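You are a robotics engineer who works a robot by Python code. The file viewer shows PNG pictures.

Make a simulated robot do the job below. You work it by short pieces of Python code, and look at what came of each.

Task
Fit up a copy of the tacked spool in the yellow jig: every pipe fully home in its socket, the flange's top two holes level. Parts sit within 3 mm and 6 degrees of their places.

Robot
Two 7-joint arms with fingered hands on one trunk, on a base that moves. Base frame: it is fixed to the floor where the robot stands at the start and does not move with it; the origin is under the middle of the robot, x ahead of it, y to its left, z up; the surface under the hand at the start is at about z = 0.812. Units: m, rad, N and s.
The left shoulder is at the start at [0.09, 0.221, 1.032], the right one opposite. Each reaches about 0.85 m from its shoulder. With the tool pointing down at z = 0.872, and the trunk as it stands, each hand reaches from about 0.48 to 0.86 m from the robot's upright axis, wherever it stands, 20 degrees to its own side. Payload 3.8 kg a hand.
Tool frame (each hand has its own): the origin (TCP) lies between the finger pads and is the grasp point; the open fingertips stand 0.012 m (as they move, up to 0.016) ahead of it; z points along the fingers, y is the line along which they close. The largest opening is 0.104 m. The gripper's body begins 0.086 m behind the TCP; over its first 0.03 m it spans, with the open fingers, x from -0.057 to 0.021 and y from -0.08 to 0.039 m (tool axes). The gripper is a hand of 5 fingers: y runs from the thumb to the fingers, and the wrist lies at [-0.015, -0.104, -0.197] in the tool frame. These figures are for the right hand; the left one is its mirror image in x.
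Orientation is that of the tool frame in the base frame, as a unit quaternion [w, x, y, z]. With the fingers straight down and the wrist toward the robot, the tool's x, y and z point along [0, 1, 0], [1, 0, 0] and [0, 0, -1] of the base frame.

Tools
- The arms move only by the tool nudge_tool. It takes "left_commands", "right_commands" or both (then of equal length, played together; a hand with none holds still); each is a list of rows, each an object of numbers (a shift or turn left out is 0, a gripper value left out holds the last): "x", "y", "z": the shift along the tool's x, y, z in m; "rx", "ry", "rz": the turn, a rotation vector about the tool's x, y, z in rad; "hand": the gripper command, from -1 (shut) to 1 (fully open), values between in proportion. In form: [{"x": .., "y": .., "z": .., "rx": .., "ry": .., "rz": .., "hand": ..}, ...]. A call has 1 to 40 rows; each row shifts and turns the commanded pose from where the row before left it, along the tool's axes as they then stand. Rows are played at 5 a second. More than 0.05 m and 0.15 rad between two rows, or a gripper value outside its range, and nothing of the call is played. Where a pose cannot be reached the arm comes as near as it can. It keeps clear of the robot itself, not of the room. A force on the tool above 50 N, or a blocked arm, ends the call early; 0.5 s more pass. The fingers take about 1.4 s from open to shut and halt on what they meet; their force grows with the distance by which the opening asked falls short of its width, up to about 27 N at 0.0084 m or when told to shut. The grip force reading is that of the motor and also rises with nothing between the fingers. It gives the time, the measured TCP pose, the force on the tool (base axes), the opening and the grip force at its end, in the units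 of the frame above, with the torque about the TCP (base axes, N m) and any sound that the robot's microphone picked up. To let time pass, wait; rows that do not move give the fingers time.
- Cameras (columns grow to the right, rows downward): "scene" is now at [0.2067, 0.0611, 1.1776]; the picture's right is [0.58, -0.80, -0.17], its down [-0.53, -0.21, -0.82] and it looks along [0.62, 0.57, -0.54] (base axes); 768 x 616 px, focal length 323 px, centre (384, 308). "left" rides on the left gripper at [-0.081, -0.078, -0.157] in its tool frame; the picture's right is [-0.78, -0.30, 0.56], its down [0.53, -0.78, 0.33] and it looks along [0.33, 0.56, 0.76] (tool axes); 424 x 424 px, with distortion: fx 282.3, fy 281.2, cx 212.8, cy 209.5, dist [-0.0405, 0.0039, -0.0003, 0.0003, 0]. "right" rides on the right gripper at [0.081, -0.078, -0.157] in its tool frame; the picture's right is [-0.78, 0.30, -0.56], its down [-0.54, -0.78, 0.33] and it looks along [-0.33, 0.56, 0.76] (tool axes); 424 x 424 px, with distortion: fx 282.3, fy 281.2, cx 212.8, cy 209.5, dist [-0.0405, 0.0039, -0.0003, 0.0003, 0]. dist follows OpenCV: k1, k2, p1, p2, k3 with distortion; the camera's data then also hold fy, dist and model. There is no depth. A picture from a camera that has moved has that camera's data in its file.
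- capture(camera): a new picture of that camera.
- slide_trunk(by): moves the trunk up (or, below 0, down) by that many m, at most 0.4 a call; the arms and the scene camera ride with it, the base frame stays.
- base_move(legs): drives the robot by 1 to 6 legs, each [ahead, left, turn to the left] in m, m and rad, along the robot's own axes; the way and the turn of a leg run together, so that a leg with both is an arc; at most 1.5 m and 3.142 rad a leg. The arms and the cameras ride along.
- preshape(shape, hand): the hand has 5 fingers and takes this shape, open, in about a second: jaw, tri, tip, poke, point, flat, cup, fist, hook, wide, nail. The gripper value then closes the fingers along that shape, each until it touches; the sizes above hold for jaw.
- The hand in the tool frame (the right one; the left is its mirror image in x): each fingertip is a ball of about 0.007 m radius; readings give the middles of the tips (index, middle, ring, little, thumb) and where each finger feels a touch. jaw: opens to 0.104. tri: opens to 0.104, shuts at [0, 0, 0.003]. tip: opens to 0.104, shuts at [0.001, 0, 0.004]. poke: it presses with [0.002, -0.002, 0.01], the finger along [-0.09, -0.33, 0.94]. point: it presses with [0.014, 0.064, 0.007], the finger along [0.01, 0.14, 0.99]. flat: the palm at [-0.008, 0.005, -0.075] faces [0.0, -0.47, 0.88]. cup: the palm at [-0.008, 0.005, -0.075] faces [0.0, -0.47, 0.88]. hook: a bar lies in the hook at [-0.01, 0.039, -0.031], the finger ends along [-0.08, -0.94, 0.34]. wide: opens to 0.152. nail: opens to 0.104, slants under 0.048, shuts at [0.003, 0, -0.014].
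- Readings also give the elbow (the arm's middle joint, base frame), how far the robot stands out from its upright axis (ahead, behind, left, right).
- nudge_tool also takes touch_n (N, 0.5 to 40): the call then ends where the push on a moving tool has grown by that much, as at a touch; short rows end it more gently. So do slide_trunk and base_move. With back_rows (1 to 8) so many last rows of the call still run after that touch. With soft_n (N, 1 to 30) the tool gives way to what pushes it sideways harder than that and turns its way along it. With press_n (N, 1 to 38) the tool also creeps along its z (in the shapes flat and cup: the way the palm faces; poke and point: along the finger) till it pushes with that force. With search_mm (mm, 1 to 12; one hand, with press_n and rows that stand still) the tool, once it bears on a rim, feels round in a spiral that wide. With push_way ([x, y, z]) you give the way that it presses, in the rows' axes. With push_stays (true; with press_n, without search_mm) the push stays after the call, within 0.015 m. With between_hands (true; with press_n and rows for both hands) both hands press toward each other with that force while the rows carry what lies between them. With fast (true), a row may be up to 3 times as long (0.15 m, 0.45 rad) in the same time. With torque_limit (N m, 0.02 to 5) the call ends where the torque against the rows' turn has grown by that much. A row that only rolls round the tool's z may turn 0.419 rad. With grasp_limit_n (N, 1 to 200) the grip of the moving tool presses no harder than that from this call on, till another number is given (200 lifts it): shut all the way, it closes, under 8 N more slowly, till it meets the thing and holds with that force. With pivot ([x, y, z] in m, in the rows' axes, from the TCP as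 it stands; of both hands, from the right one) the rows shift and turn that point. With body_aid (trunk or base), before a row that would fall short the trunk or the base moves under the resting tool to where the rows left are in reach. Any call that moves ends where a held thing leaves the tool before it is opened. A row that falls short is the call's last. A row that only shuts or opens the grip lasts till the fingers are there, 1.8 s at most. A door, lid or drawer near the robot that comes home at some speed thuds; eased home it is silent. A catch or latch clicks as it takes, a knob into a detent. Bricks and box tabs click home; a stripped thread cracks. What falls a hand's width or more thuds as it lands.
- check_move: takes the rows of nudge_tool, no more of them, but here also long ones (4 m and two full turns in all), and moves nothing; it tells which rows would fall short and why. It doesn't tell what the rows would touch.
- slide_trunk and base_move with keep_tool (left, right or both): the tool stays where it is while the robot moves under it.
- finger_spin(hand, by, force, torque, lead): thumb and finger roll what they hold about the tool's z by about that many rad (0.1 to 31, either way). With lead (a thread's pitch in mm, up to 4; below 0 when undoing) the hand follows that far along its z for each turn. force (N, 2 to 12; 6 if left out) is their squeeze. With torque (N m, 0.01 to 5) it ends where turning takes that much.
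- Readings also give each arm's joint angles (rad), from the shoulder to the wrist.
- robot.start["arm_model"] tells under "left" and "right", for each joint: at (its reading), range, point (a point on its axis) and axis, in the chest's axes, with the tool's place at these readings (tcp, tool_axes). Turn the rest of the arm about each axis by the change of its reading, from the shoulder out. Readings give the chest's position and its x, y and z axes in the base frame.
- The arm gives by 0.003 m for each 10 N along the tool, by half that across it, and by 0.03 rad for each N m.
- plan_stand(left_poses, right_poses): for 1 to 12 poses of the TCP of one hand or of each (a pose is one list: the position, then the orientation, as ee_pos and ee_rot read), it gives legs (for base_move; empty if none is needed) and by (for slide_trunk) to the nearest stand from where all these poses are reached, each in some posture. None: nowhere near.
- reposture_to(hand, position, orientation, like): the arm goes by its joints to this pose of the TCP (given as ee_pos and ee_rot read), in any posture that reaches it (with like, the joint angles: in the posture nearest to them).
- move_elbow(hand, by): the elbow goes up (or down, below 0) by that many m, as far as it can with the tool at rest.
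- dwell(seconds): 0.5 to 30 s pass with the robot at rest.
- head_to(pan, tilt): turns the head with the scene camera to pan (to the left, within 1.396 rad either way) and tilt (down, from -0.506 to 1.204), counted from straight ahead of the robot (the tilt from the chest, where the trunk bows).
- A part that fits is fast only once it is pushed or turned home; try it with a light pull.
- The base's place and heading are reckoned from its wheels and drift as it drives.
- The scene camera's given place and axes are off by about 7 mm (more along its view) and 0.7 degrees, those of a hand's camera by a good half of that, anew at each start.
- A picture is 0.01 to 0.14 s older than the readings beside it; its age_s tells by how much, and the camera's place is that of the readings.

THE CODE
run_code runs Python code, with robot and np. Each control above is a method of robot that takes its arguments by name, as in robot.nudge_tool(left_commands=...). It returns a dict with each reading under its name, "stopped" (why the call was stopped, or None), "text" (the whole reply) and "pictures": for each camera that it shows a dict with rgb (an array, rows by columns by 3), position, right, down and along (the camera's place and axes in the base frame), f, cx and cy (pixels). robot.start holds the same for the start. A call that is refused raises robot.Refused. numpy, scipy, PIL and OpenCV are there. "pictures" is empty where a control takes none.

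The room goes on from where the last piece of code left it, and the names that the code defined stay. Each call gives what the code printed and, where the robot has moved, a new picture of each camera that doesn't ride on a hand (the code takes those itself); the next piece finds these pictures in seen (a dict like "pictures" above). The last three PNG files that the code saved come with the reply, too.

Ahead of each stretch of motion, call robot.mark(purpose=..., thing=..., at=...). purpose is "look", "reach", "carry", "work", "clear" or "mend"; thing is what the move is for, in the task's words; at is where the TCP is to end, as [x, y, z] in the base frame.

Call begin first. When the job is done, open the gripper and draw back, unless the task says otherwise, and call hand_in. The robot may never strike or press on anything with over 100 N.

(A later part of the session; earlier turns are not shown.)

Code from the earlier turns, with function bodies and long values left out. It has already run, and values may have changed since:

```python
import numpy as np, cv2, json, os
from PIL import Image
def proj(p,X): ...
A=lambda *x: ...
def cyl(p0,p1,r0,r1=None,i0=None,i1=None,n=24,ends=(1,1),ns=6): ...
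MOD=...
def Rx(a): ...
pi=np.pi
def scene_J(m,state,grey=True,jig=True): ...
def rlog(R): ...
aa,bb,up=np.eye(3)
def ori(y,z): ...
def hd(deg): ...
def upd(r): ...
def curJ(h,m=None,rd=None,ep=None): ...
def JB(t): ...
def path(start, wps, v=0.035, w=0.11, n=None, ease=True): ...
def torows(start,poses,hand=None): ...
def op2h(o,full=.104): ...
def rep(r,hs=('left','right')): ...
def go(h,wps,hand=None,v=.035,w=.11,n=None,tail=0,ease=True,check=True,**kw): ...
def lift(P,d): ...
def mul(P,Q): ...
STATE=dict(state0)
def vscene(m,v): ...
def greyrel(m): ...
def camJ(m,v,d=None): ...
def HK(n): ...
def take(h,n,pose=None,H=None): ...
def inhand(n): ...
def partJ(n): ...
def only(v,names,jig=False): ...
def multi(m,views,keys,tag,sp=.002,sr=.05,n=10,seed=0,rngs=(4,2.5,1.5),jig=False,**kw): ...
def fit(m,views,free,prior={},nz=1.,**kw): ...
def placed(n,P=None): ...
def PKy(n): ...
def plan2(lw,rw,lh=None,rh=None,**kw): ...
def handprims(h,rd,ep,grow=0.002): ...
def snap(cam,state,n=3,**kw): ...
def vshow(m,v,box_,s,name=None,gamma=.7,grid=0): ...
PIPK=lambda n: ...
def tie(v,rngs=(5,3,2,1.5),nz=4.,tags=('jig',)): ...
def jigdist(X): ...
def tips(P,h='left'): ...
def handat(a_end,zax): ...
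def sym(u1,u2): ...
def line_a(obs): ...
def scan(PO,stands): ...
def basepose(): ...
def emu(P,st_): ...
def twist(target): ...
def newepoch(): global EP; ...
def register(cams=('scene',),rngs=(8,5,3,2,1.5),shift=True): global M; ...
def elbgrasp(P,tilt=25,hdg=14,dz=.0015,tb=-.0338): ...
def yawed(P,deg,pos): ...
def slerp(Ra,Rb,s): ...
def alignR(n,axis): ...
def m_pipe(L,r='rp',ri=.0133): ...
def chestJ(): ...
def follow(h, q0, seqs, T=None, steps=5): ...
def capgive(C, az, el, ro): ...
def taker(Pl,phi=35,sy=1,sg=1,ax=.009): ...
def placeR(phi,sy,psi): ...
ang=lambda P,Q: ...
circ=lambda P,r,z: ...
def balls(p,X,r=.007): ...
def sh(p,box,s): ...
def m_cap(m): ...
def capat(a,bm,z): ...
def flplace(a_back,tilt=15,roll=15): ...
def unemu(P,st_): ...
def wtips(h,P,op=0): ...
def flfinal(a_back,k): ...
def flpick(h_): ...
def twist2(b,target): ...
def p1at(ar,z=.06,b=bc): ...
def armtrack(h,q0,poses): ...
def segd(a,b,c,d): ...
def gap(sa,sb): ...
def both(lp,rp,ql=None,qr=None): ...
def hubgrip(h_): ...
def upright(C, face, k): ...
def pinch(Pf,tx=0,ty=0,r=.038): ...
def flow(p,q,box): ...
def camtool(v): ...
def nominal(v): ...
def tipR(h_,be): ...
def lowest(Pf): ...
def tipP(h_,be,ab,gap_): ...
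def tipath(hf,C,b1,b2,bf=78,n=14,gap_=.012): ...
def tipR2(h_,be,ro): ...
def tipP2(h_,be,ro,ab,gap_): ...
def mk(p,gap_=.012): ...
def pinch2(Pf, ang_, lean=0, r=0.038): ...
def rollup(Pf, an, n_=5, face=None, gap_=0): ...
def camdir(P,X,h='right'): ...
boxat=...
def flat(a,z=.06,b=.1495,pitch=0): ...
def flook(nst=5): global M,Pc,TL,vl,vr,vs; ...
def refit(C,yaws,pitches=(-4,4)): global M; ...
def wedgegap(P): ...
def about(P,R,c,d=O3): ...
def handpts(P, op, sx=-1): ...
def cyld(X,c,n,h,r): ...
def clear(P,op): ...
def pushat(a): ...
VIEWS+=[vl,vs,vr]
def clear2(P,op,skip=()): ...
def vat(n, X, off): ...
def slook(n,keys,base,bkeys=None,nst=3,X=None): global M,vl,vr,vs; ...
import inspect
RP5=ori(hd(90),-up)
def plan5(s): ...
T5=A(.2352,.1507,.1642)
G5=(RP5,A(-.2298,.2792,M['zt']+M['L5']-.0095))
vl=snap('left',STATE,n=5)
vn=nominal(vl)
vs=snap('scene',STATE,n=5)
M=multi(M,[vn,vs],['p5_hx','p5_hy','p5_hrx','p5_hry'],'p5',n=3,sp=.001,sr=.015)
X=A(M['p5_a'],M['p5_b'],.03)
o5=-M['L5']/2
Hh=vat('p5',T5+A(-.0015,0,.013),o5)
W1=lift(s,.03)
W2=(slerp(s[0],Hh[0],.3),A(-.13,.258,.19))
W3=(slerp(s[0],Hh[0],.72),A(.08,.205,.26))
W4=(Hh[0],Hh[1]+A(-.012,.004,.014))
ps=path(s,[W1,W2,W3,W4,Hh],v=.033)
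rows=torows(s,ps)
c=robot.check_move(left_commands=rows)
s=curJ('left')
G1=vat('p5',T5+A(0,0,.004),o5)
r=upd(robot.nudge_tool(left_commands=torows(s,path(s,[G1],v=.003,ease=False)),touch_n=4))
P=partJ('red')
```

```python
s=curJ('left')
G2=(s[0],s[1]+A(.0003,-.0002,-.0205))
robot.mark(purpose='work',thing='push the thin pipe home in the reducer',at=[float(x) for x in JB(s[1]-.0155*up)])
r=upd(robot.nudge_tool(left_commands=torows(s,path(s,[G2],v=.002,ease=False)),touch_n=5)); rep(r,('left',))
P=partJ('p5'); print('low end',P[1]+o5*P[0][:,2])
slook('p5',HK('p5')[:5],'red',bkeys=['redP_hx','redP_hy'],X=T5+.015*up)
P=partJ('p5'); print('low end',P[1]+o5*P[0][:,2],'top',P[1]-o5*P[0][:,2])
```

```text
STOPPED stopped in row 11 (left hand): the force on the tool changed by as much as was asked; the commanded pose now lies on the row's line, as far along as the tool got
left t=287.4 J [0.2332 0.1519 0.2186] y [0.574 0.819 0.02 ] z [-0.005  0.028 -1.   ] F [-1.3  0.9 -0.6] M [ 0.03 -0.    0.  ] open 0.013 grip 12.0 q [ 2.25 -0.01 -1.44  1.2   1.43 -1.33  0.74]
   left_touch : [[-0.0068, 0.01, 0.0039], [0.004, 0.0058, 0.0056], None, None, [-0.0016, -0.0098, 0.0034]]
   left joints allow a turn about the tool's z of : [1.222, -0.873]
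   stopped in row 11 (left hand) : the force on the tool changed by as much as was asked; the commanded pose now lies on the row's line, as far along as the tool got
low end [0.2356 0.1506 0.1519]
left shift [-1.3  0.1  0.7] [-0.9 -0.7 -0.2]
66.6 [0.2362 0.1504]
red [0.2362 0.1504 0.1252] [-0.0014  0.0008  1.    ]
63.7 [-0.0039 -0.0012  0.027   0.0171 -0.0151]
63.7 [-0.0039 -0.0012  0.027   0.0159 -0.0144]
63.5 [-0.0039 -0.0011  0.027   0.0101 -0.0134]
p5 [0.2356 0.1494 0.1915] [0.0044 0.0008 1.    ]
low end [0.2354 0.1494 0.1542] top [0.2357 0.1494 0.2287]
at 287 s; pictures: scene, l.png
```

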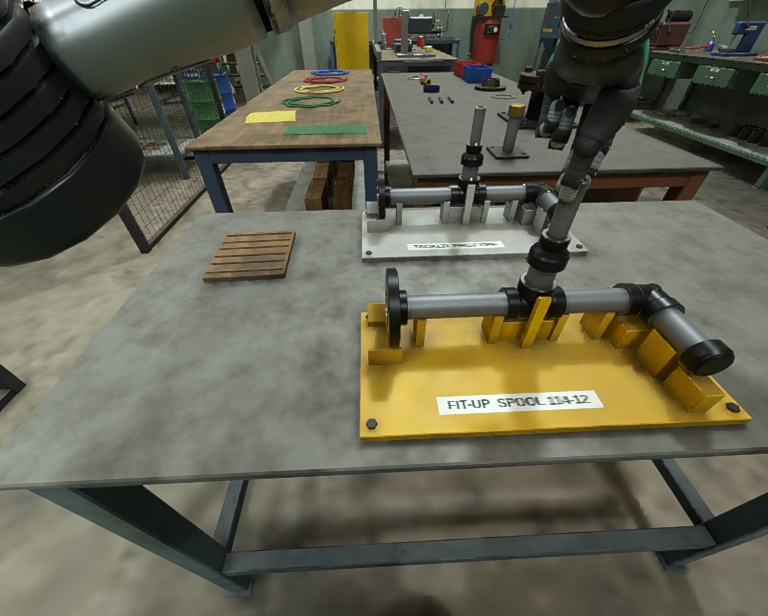

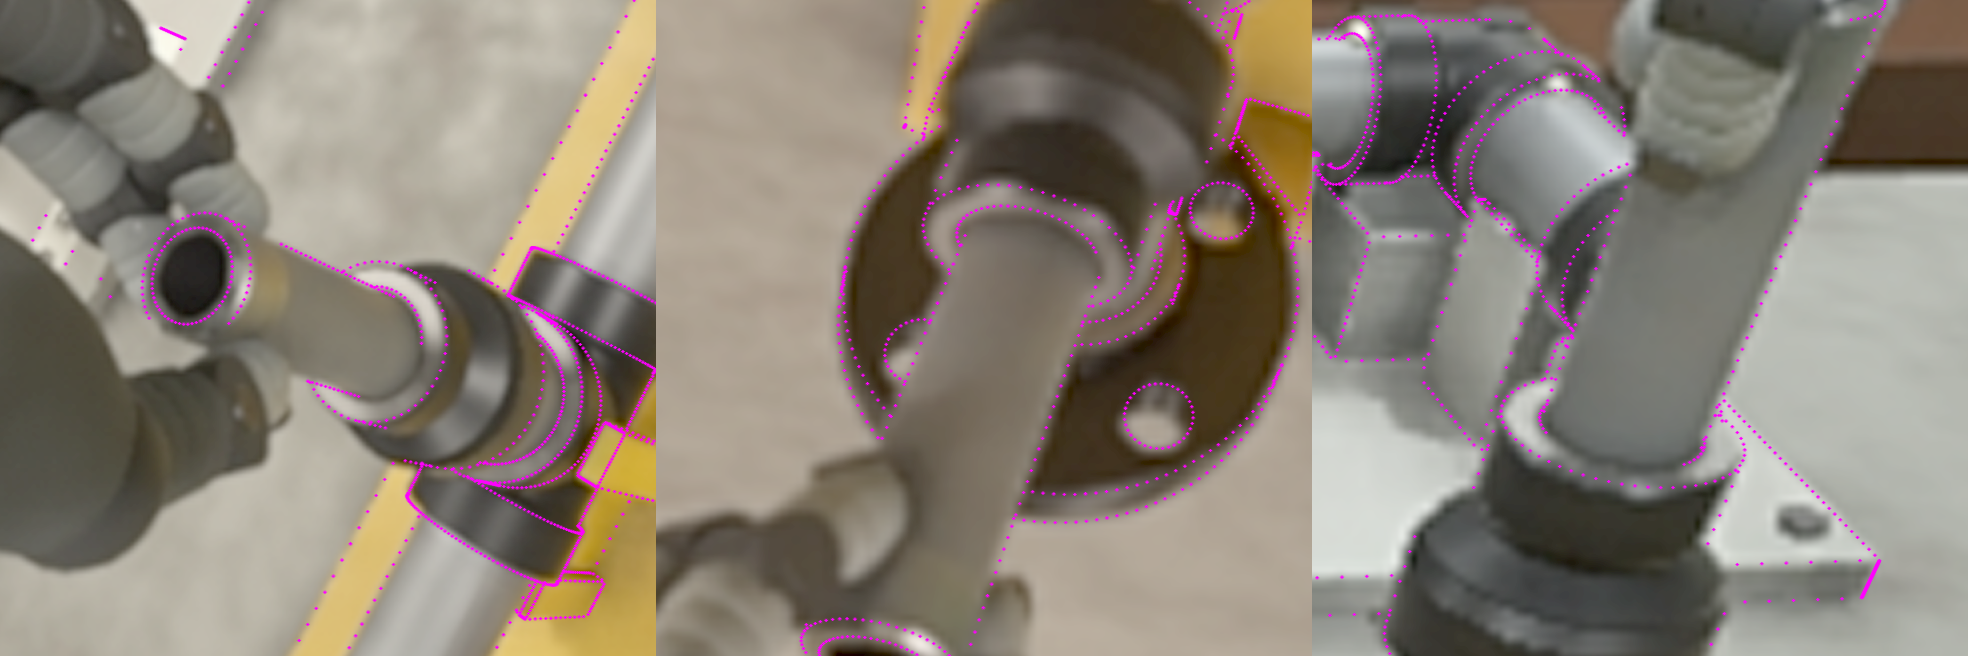

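```python
s=curJ('left'); placed('p5')
W0=lift(s,.028)
Rk=ori(hd(70),-up); K=(Rk,A(.085,.075,.265))
def planK(s): return [(s[0],s[1]+A(-.014,-.006,.013)),K]
c=robot.check_move(left_commands=torows(s,[W0]+path(W0,planK(W0),v=.03))); print(c['text'].split('\n')[0])
if 'short' not in c['text']:
    robot.mark(purpose='clear',thing='thin pipe',at=[float(x) for x in JB(K[1])])
    rows=[dict(hand=op2h(.05)),dict(x=0.)]+torows(s,[lift(s,.005),lift(s,.015),W0])
    r=upd(robot.nudge_tool(left_commands=rows)); rep(r,('left',))
    s=curJ('left')
    if s[1][2]>.241: r=go('left',planK(s),v=.03,hand=(op2h(.05),1.))
    vl=snap('left',STATE,n=6); vs=snap('scene',STATE,n=6); vr=snap('right',STATE,n=6); tie(vs,nz=1.5); tie(vr); tie(vl,tags=('jig','grey'))
    Image.fromarray(np.hstack([vshow(M,vl,(0,0,424,424),2,gamma=.7),vshow(M,vr,(0,0,424,424),2,gamma=.7)])).save('l.png')
    Image.fromarray(vshow(M,vs,(340,80,768,450),4,gamma=.7)).save('p.png')
```

```text
every row is in reach
left t=290.1 J [0.2341 0.1503 0.2466] y [0.574 0.819 0.02 ] z [-0.005  0.028 -1.   ] F [ 0.3 -0.6 -0.1] M [-0.01 -0.01 -0.03] open 0.0505 grip 0.1 q [ 2.32 -0.04 -1.45  1.12  1.51 -1.34  0.7 ]
   left joints allow a turn about the tool's z of : [1.047, -0.873]
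left t=292.2 J [0.0856 0.0763 0.266 ] y [0.344 0.939 0.004] z [-0.003  0.005 -1.   ] F [-0.9  0.2 -0.5] M [ 0.03 -0.02 -0.03] open 0.0969 grip 0.0 q [ 2.41  0.45 -1.41  1.79  1.56 -1.56  1.12]
   left joints allow a turn about the tool's z of : [2.269, -1.571]
at 301 s; pictures: scene, l.png, p.png
```

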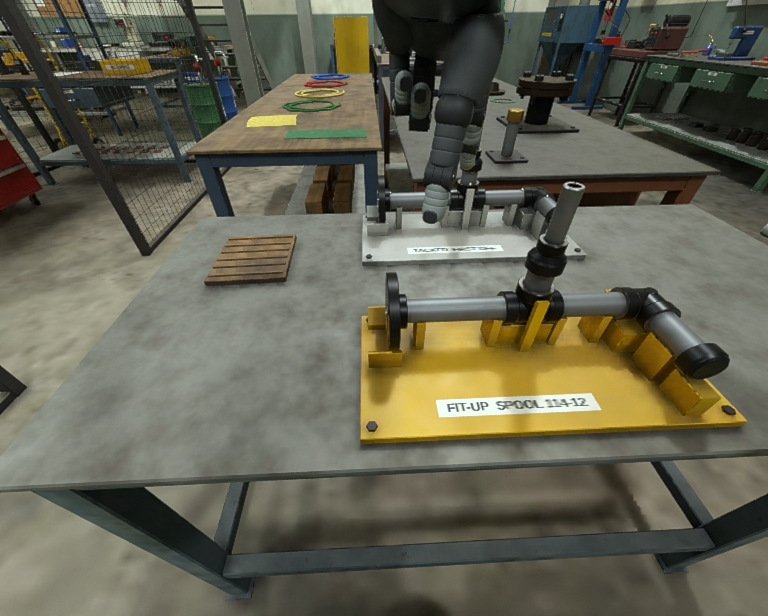

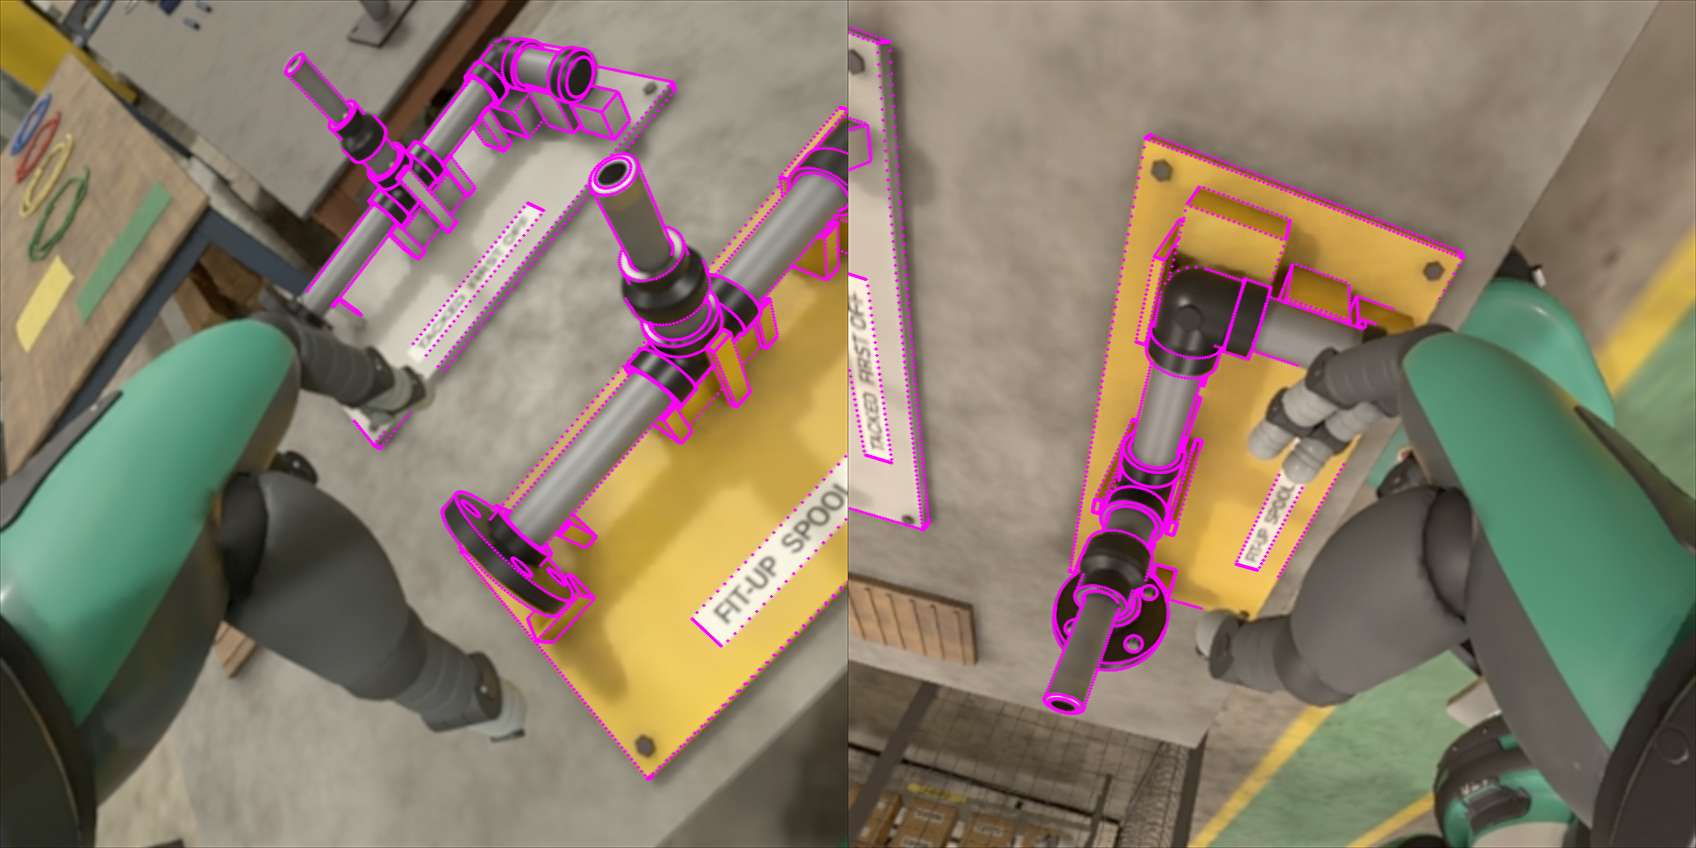

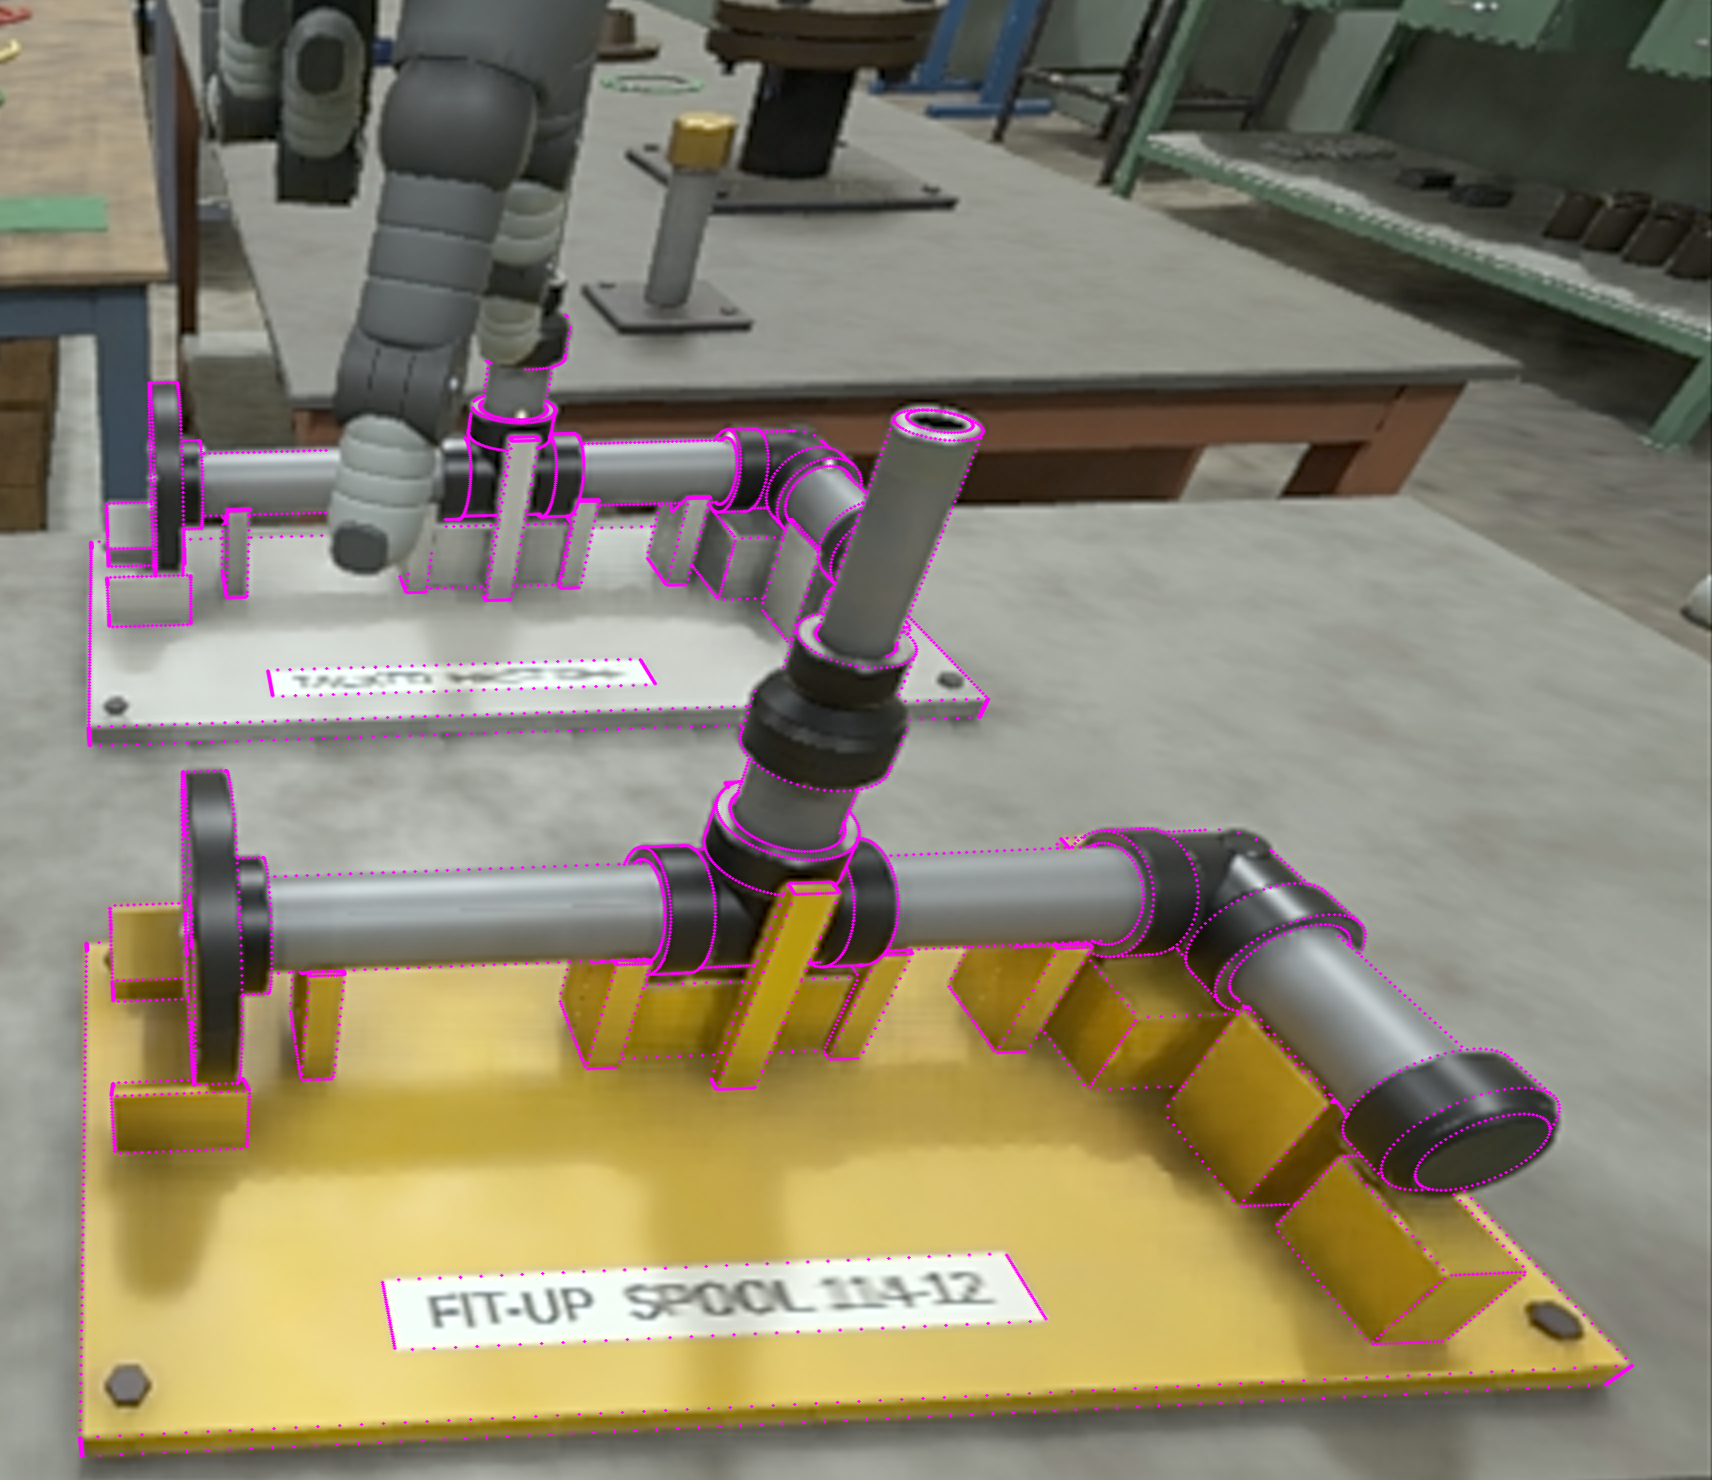

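```python
Mf=dict(M)
def PJ(m,n): return STATE[n](m)
for n,ks in [('tee',PKy('tee')),('elbow',PKy('elbow')),('cap',PKy('cap')[:5]),('flange',PKy('flange')),('red',PKy('red')[:5]),('p5',PKy('p5')[:5])]:
    try:
        Mf=multi(Mf,[vl,vs,vr],ks,n,n=2,sp=.0005,sr=.008,jig=True,rngs=(2.5,1.5))
        P=PJ(Mf,n); print(n,P[1],'\n',np.round(P[0],3))
    except Exception as e: print(n,'err',e,STATE[n])
P=PJ(Mf,'p5'); print('p5 top',P[1]+M['L5']/2*P[0][:,2])
print({k:round(float(M[k]),4) for k in('gF','gta','gE','gC','gR','gT','za','bc','ac')})
def raw(v,X,h,sc,g=.7):
    b=boxat(v,X,h); im=Image.fromarray(np.uint8(255*(np.clip(np.asarray(v['p']['rgb'],float),0,255)/255)**g)).crop(b).resize((2*h*sc,2*h*sc),Image.BICUBIC); return np.array(im)
Js=[A(.066,.15,.06),A(.196,.15,.06),A(.273,.15,.06),A(.36,.15,.06),A(.399,.111,.06),A(.399,.055,.06),A(.235,.15,.11),A(.235,.15,.165)]
ims=[raw(vs,X,24,10) for X in Js]
Image.fromarray(np.vstack([np.hstack(ims[:4]),np.hstack(ims[4:])])).save('p.png')
ims=[raw(vl,X,30,8) for X in (Js[0],Js[1],Js[2],Js[7])]+[raw(vr,X,30,8) for X in (Js[2],Js[3],Js[4],Js[0])]
Image.fromarray(np.vstack([np.hstack(ims[:4]),np.hstack(ims[4:])])).save('l.png')
```

```text
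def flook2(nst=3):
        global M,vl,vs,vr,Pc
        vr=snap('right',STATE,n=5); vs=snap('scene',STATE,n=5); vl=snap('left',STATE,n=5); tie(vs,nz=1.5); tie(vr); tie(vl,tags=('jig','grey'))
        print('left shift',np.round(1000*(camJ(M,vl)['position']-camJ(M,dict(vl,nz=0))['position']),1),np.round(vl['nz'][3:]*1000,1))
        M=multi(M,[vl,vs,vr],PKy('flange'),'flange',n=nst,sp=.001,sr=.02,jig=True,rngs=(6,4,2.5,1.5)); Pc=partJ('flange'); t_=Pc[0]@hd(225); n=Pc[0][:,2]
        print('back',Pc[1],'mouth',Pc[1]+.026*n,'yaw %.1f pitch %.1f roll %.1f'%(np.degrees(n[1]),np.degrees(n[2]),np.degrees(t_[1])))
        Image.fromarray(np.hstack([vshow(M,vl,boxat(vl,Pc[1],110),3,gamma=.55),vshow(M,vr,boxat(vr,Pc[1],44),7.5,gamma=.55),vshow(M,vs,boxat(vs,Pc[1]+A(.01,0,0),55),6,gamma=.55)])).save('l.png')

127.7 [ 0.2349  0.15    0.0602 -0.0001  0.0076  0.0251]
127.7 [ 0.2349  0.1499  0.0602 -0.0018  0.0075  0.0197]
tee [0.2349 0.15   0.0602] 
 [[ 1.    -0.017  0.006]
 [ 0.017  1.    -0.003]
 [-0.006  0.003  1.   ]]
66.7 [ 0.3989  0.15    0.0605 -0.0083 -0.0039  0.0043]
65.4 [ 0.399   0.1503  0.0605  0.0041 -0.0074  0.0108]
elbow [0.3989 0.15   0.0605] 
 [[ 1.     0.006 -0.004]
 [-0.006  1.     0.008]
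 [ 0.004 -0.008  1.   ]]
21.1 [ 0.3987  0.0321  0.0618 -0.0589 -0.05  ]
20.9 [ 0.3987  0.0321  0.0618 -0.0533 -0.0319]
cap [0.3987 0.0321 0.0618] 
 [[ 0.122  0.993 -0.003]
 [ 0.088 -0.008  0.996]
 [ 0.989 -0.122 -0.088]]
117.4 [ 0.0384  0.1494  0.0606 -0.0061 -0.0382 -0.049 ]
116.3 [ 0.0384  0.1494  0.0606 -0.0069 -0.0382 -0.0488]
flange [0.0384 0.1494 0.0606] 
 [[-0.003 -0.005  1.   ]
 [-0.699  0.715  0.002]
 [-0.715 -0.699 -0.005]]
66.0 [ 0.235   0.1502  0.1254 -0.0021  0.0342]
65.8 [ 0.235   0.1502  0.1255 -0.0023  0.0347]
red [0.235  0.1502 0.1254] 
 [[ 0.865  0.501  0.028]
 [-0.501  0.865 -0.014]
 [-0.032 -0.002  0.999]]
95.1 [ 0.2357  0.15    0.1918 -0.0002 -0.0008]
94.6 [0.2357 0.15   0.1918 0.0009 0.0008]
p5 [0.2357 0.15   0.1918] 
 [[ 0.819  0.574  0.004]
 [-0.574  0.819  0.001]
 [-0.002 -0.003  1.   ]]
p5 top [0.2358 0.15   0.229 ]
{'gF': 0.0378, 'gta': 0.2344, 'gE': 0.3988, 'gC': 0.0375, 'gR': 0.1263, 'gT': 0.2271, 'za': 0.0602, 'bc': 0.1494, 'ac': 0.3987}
at 301 s; pictures: p.png, l.png
```

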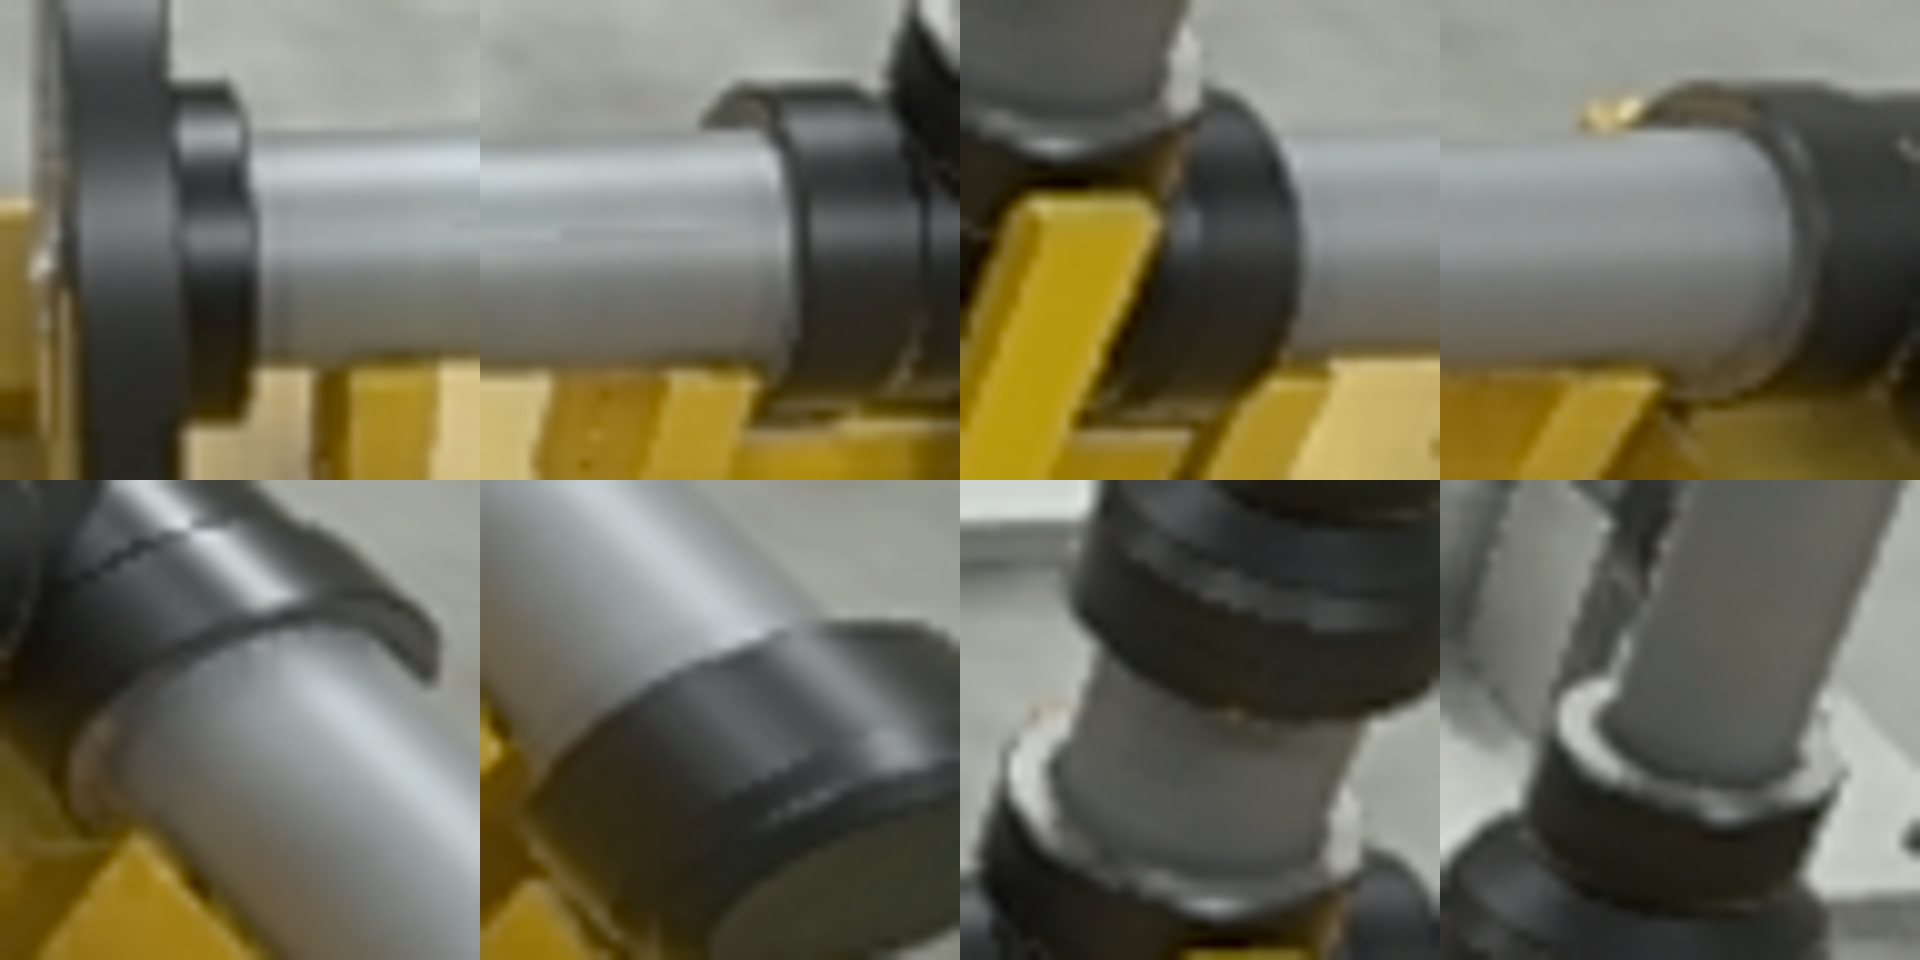

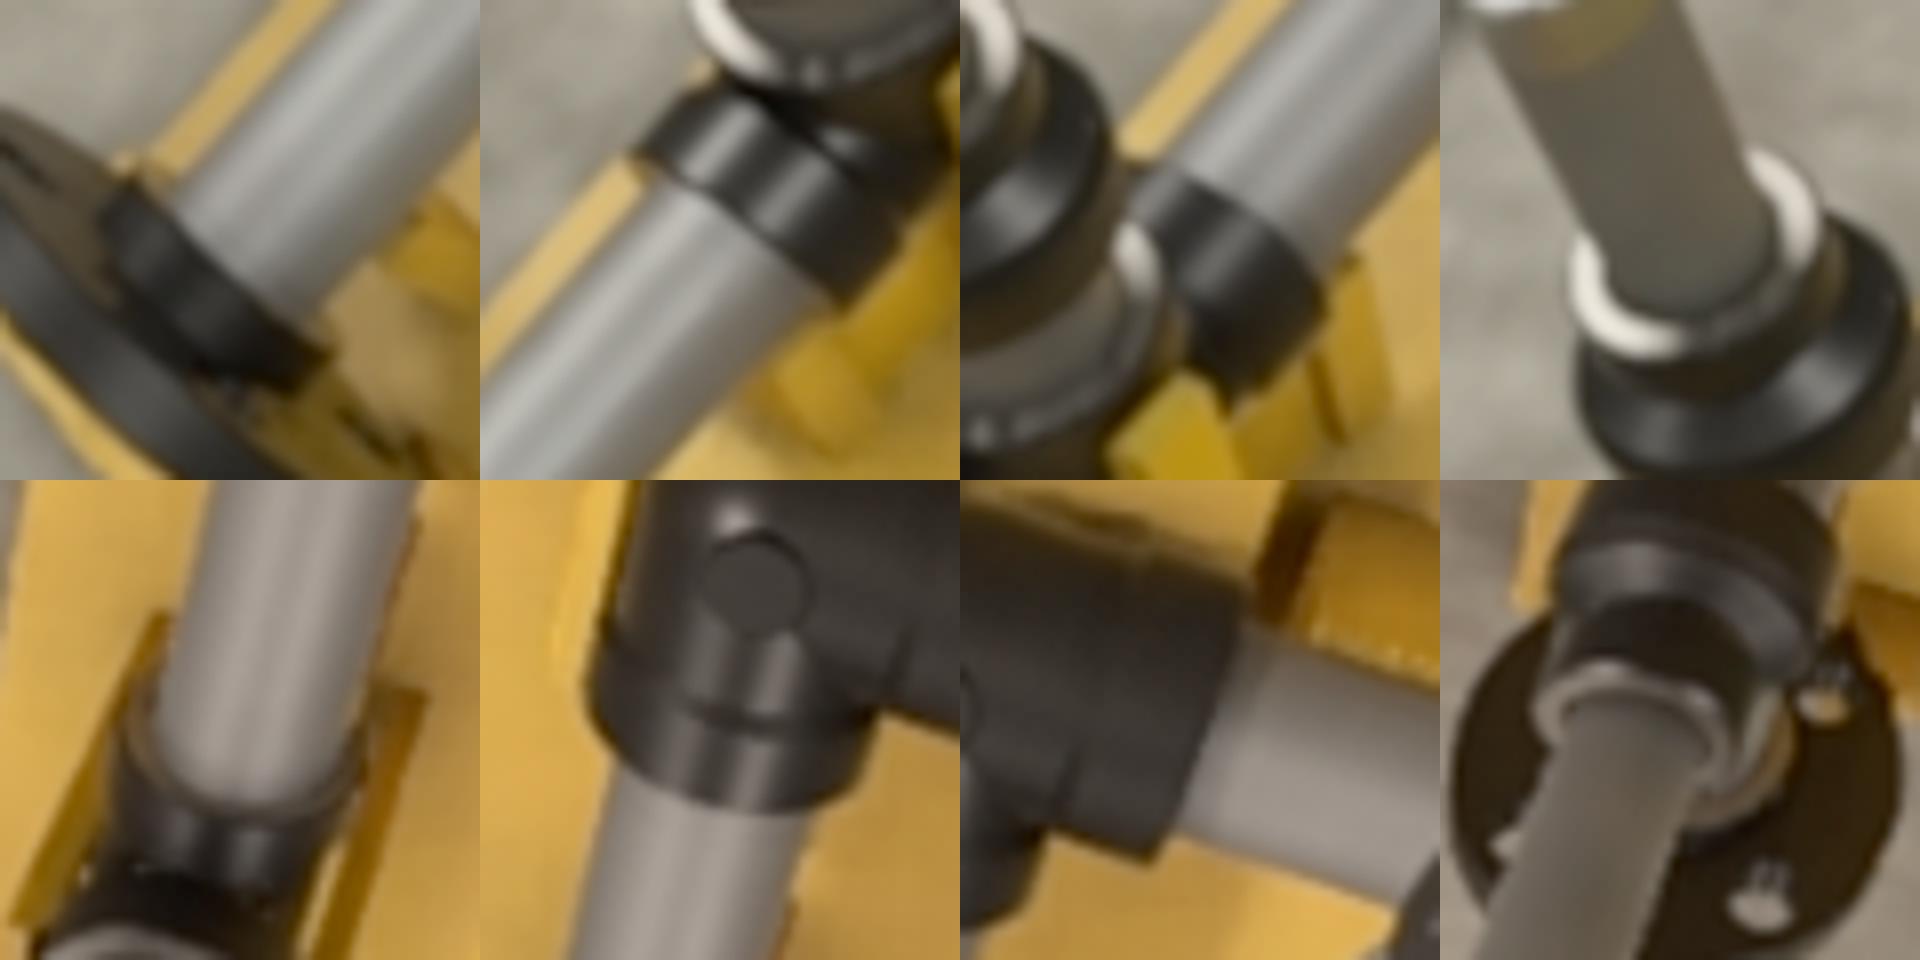

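```python
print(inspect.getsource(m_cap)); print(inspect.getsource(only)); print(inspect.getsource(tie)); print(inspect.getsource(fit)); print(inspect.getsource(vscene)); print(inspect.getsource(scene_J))
print(PJ(M,'cap'),PJ(M,'p3'))
print(type(VIEWS),len(VIEWS), [(k,v['p']['cam'],v['ep']) for k,v in VIEWS.items()] if isinstance(VIEWS,dict) else [(v['p']['cam'],v['ep']) for v in VIEWS])
Rg,tg=greyrel(M) if callable(globals().get('greyrel')) else (None,None)
print(Rg,tg)
Xc=A(.399,.045,.06); Xg=Rg@Xc+tg
Image.fromarray(np.hstack([vshow(M,vs,boxat(vs,Xc,32),10,gamma=.6),vshow(Mf,vs,boxat(vs,Xc,32),10,gamma=.6),vshow(M,vl,boxat(vl,Xg,32),10,gamma=.6)])).save('p.png')
```

```text
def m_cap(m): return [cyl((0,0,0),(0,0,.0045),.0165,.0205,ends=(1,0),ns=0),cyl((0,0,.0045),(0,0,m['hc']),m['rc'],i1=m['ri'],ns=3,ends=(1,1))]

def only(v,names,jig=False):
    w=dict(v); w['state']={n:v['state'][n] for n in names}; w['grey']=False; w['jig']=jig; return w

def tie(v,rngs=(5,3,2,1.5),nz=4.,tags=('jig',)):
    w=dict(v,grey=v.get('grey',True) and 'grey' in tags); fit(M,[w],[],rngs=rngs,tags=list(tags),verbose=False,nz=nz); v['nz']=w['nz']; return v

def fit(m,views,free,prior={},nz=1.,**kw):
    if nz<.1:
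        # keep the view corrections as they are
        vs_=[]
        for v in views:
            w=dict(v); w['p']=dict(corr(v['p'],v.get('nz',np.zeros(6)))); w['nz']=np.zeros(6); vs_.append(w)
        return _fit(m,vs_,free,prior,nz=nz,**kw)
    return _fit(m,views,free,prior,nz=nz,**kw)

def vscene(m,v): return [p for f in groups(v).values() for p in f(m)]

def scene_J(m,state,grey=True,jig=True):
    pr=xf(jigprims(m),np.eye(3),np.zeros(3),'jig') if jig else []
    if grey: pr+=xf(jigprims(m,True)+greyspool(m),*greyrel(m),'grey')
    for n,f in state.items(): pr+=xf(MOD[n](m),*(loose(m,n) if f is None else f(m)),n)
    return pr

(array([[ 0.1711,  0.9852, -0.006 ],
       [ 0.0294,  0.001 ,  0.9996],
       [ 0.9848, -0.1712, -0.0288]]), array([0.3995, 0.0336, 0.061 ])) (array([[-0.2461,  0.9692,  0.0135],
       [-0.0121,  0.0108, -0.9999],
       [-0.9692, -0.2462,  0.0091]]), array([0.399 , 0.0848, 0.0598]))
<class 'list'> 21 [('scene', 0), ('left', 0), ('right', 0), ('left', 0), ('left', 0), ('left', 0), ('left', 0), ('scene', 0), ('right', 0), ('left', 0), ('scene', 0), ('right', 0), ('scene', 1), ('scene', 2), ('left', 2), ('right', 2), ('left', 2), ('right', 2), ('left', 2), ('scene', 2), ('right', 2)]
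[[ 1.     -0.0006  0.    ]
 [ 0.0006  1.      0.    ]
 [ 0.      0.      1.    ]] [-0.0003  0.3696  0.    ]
at 301 s; pictures: p.png
```

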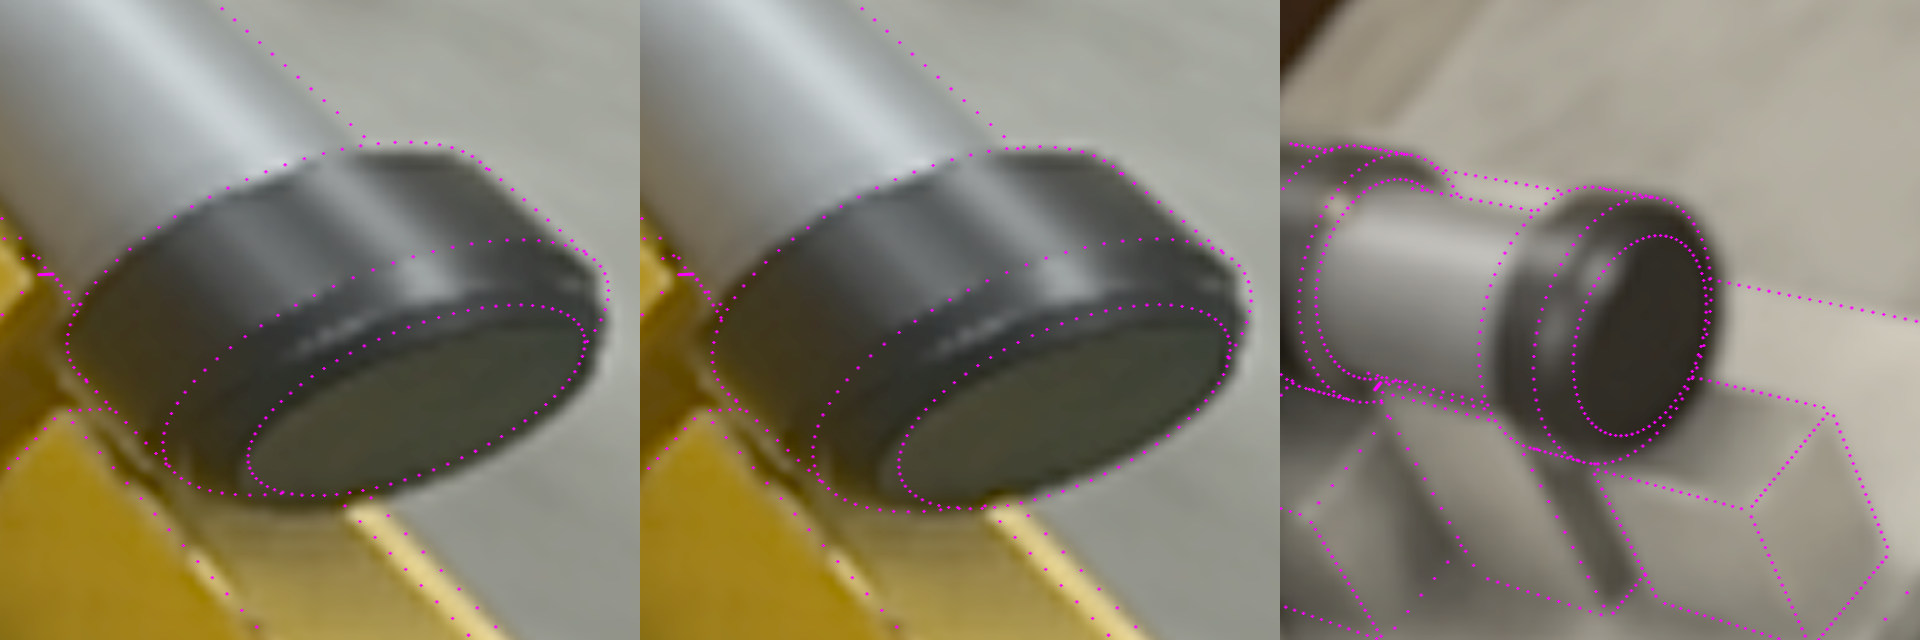

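```python
def m_cap(m): 
    h=m['hc2']; k=m['ck']; rf=m['crf']; rc=m['rcc']
    # origin at the mouth minus .0195, so that the old pose numbers keep their meaning
    z0=.0195-h
    return [cyl((0,0,z0),(0,0,z0+.35*k),rf,rf+.65*(rc-rf),ends=(1,0),ns=0),cyl((0,0,z0+.35*k),(0,0,z0+k),rf+.65*(rc-rf),rc,ends=(0,0),ns=1),cyl((0,0,z0+k),(0,0,.0195),rc,i1=m['ri'],ns=4,ends=(0,1))]
MOD['cap']=m_cap
M.update(hc2=.021,ck=.0045,crf=.0175,rcc=.0221); Mg=dict(M,gC=.0335)
gv=[vl]+[v for v in VIEWS]
Xg=Rg@A(.399,.045,.06)+tg; ims=[]; good=[]
for i,v in enumerate(gv):
    c=camJ(M,v); d=(Xg-c['position'])@c['along']
    if d<.05: continue
    u=proj(c,Xg); Hh_,Ww_=v['p']['rgb'].shape[:2]
    if 25<u[0]<Ww_-25 and 25<u[1]<Hh_-25:
        print(i,v['p']['cam'],v['ep'],np.round(c['position'],2),round(d,2)); good.append(v)
        ims.append(vshow(Mg,v,boxat(v,Xg,24),8,gamma=.6))
while len(ims)%5: ims.append(ims[0]*0)
Image.fromarray(np.vstack([np.hstack(ims[i:i+5]) for i in range(0,len(ims),5)])).save('p.png')
```

```text
0 left 2 [ 0.13 -0.02  0.42] 0.52
1 scene 0 [ 0.18 -0.22  0.37] 0.59
3 right 0 [ 0.16 -0.05  0.51] 0.66
8 scene 0 [ 0.18 -0.22  0.37] 0.58
9 right 0 [ 0.16 -0.05  0.51] 0.66
11 scene 0 [ 0.18 -0.22  0.37] 0.58
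12 right 0 [ 0.47 -0.19  0.47] 0.69
13 scene 1 [ 0.13 -0.18  0.37] 0.7
14 scene 2 [ 0.02 -0.18  0.35] 0.65
16 right 2 [0.27 0.01 0.37] 0.49
19 left 2 [-0.07  0.04  0.17] 0.54
20 scene 2 [ 0.02 -0.18  0.35] 0.65
at 301 s; pictures: p.png
```

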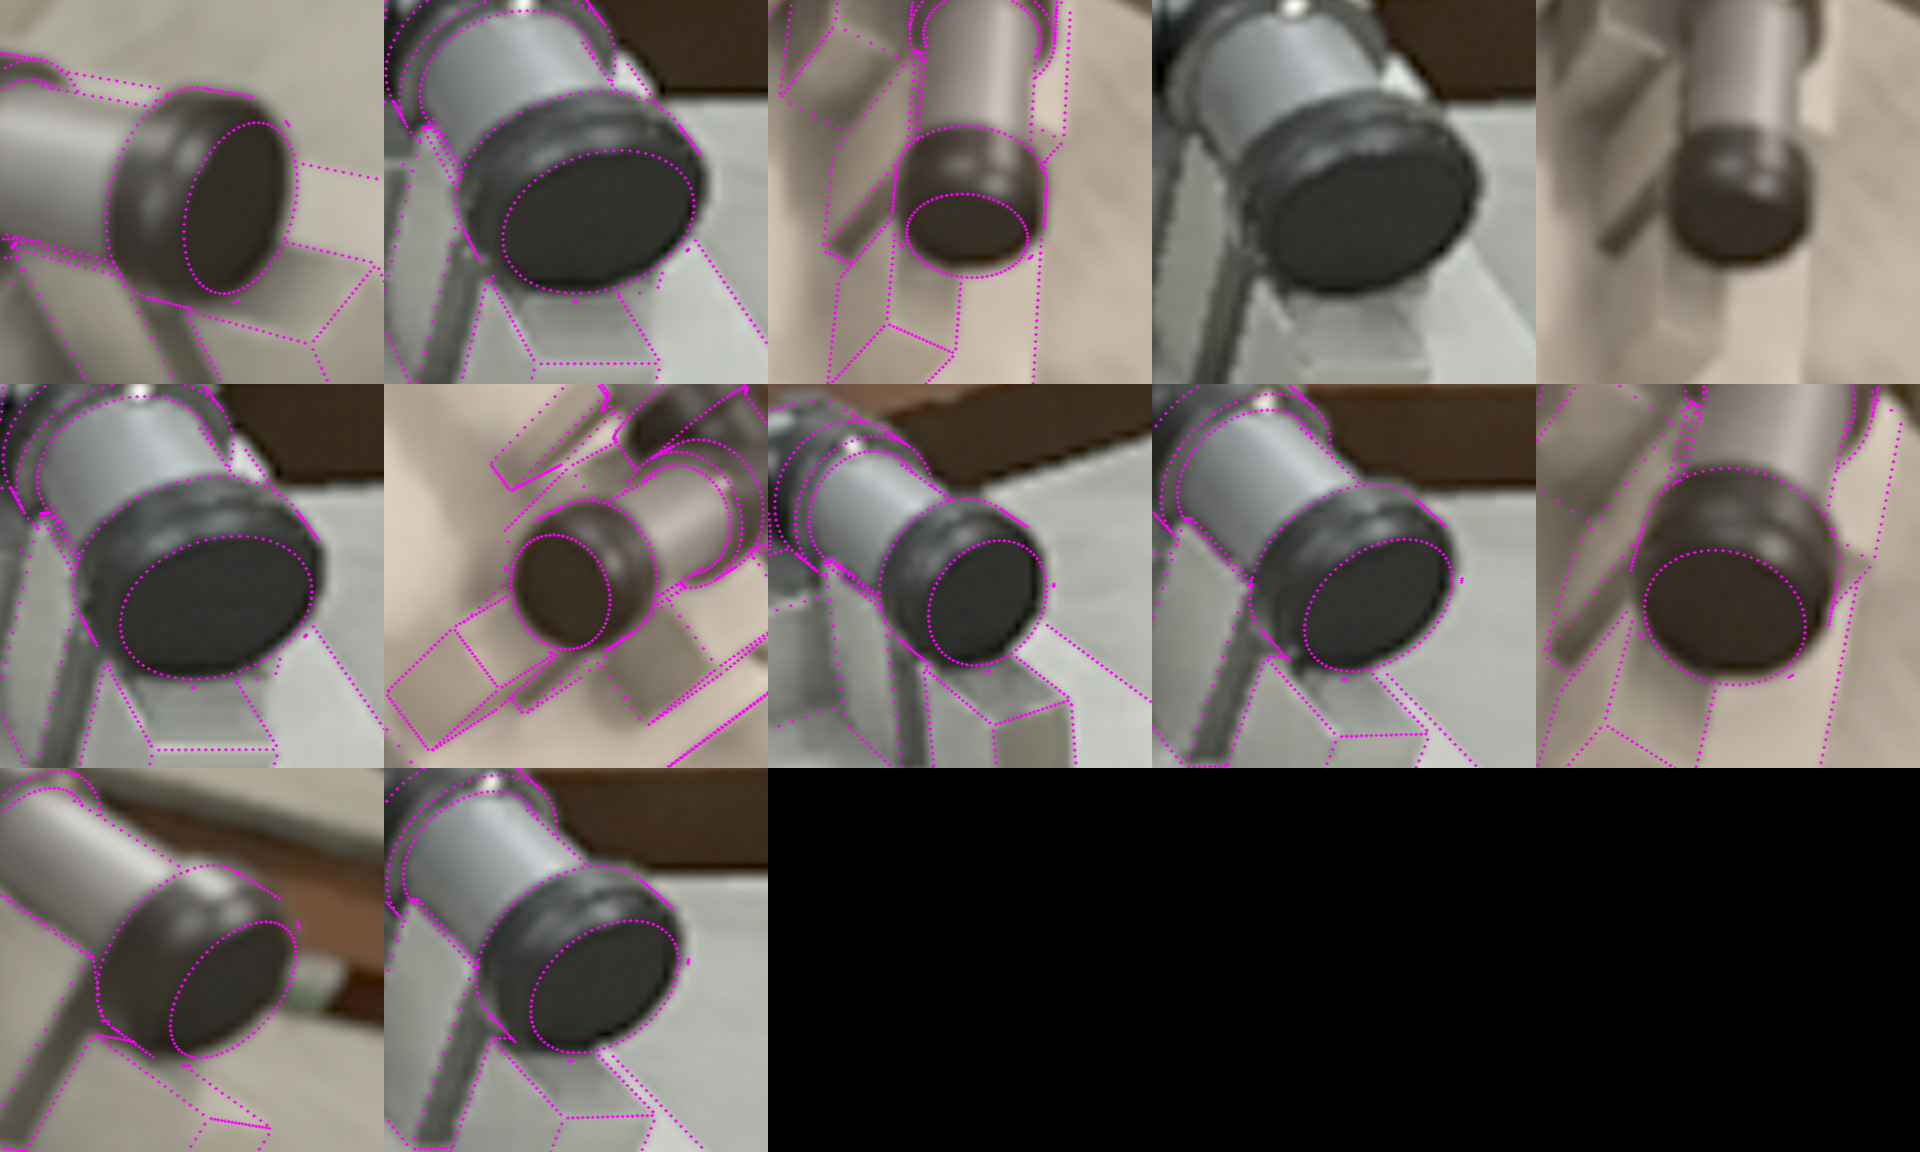

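```python
gg=[good[i] for i in (0,1,5,6,7,8,9,10,11)]
Mg=fit(Mg,[dict(v,grey=True) for v in gg+[vs]],['gC','hc2','gT','gR','gF','gta','gE'],rngs=(2.5,1.5,1.5),tags=['grey','jig'],verbose=False,nz=2.)
print({k:round(float(Mg[k]),4) for k in('gF','gta','gE','gC','gR','gT','hc2')})
M.update({k:Mg[k] for k in('gC','hc2','gT','gR','gF','gta','gE')})
vs2=snap('scene',STATE,n=10); tie(vs2,nz=1.5)
placed('cap',(Rx(-pi/2),A(.399,.0335,.0602)))
m1=multi(M,[vs2],['capP_hy'],'cap',n=1,jig=True,rngs=(2.5,1.5)); print(PJ(m1,'cap')[1])
m2=multi(M,[vs2],PKy('cap')[:5],'cap',n=3,sp=.0005,sr=.02,jig=True,rngs=(2.5,1.5)); P=PJ(m2,'cap'); print(P[1],P[0][:,2],'mouth',P[1]+.0195*P[0][:,2])
Xt=Rg@A(.235,.15,.19)+tg
Image.fromarray(np.hstack([vshow(m1,vs2,boxat(vs2,Xc,32),10,gamma=.6),vshow(m2,vs2,boxat(vs2,Xc,32),10,gamma=.6),vshow(M,vl,boxat(vl,Xt,32),10,gamma=.6)])).save('p.png')
```

```text
{'gF': 0.0378, 'gta': 0.2346, 'gE': 0.3988, 'gC': 0.0353, 'gR': 0.1262, 'gT': 0.2276, 'hc2': 0.0221}
21.5 [0.0342]
[0.399  0.0342 0.0602]
26.5 [0.4021 0.0361 0.0576 0.0536 0.0117]
25.5 [0.4021 0.0361 0.0576 0.0554 0.0368]
25.5 [0.4021 0.0361 0.0576 0.0555 0.0001]
[0.4021 0.0361 0.0576] [0.0003 0.9986 0.0536] mouth [0.4021 0.0556 0.0587]
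at 307 s; pictures: p.png
```

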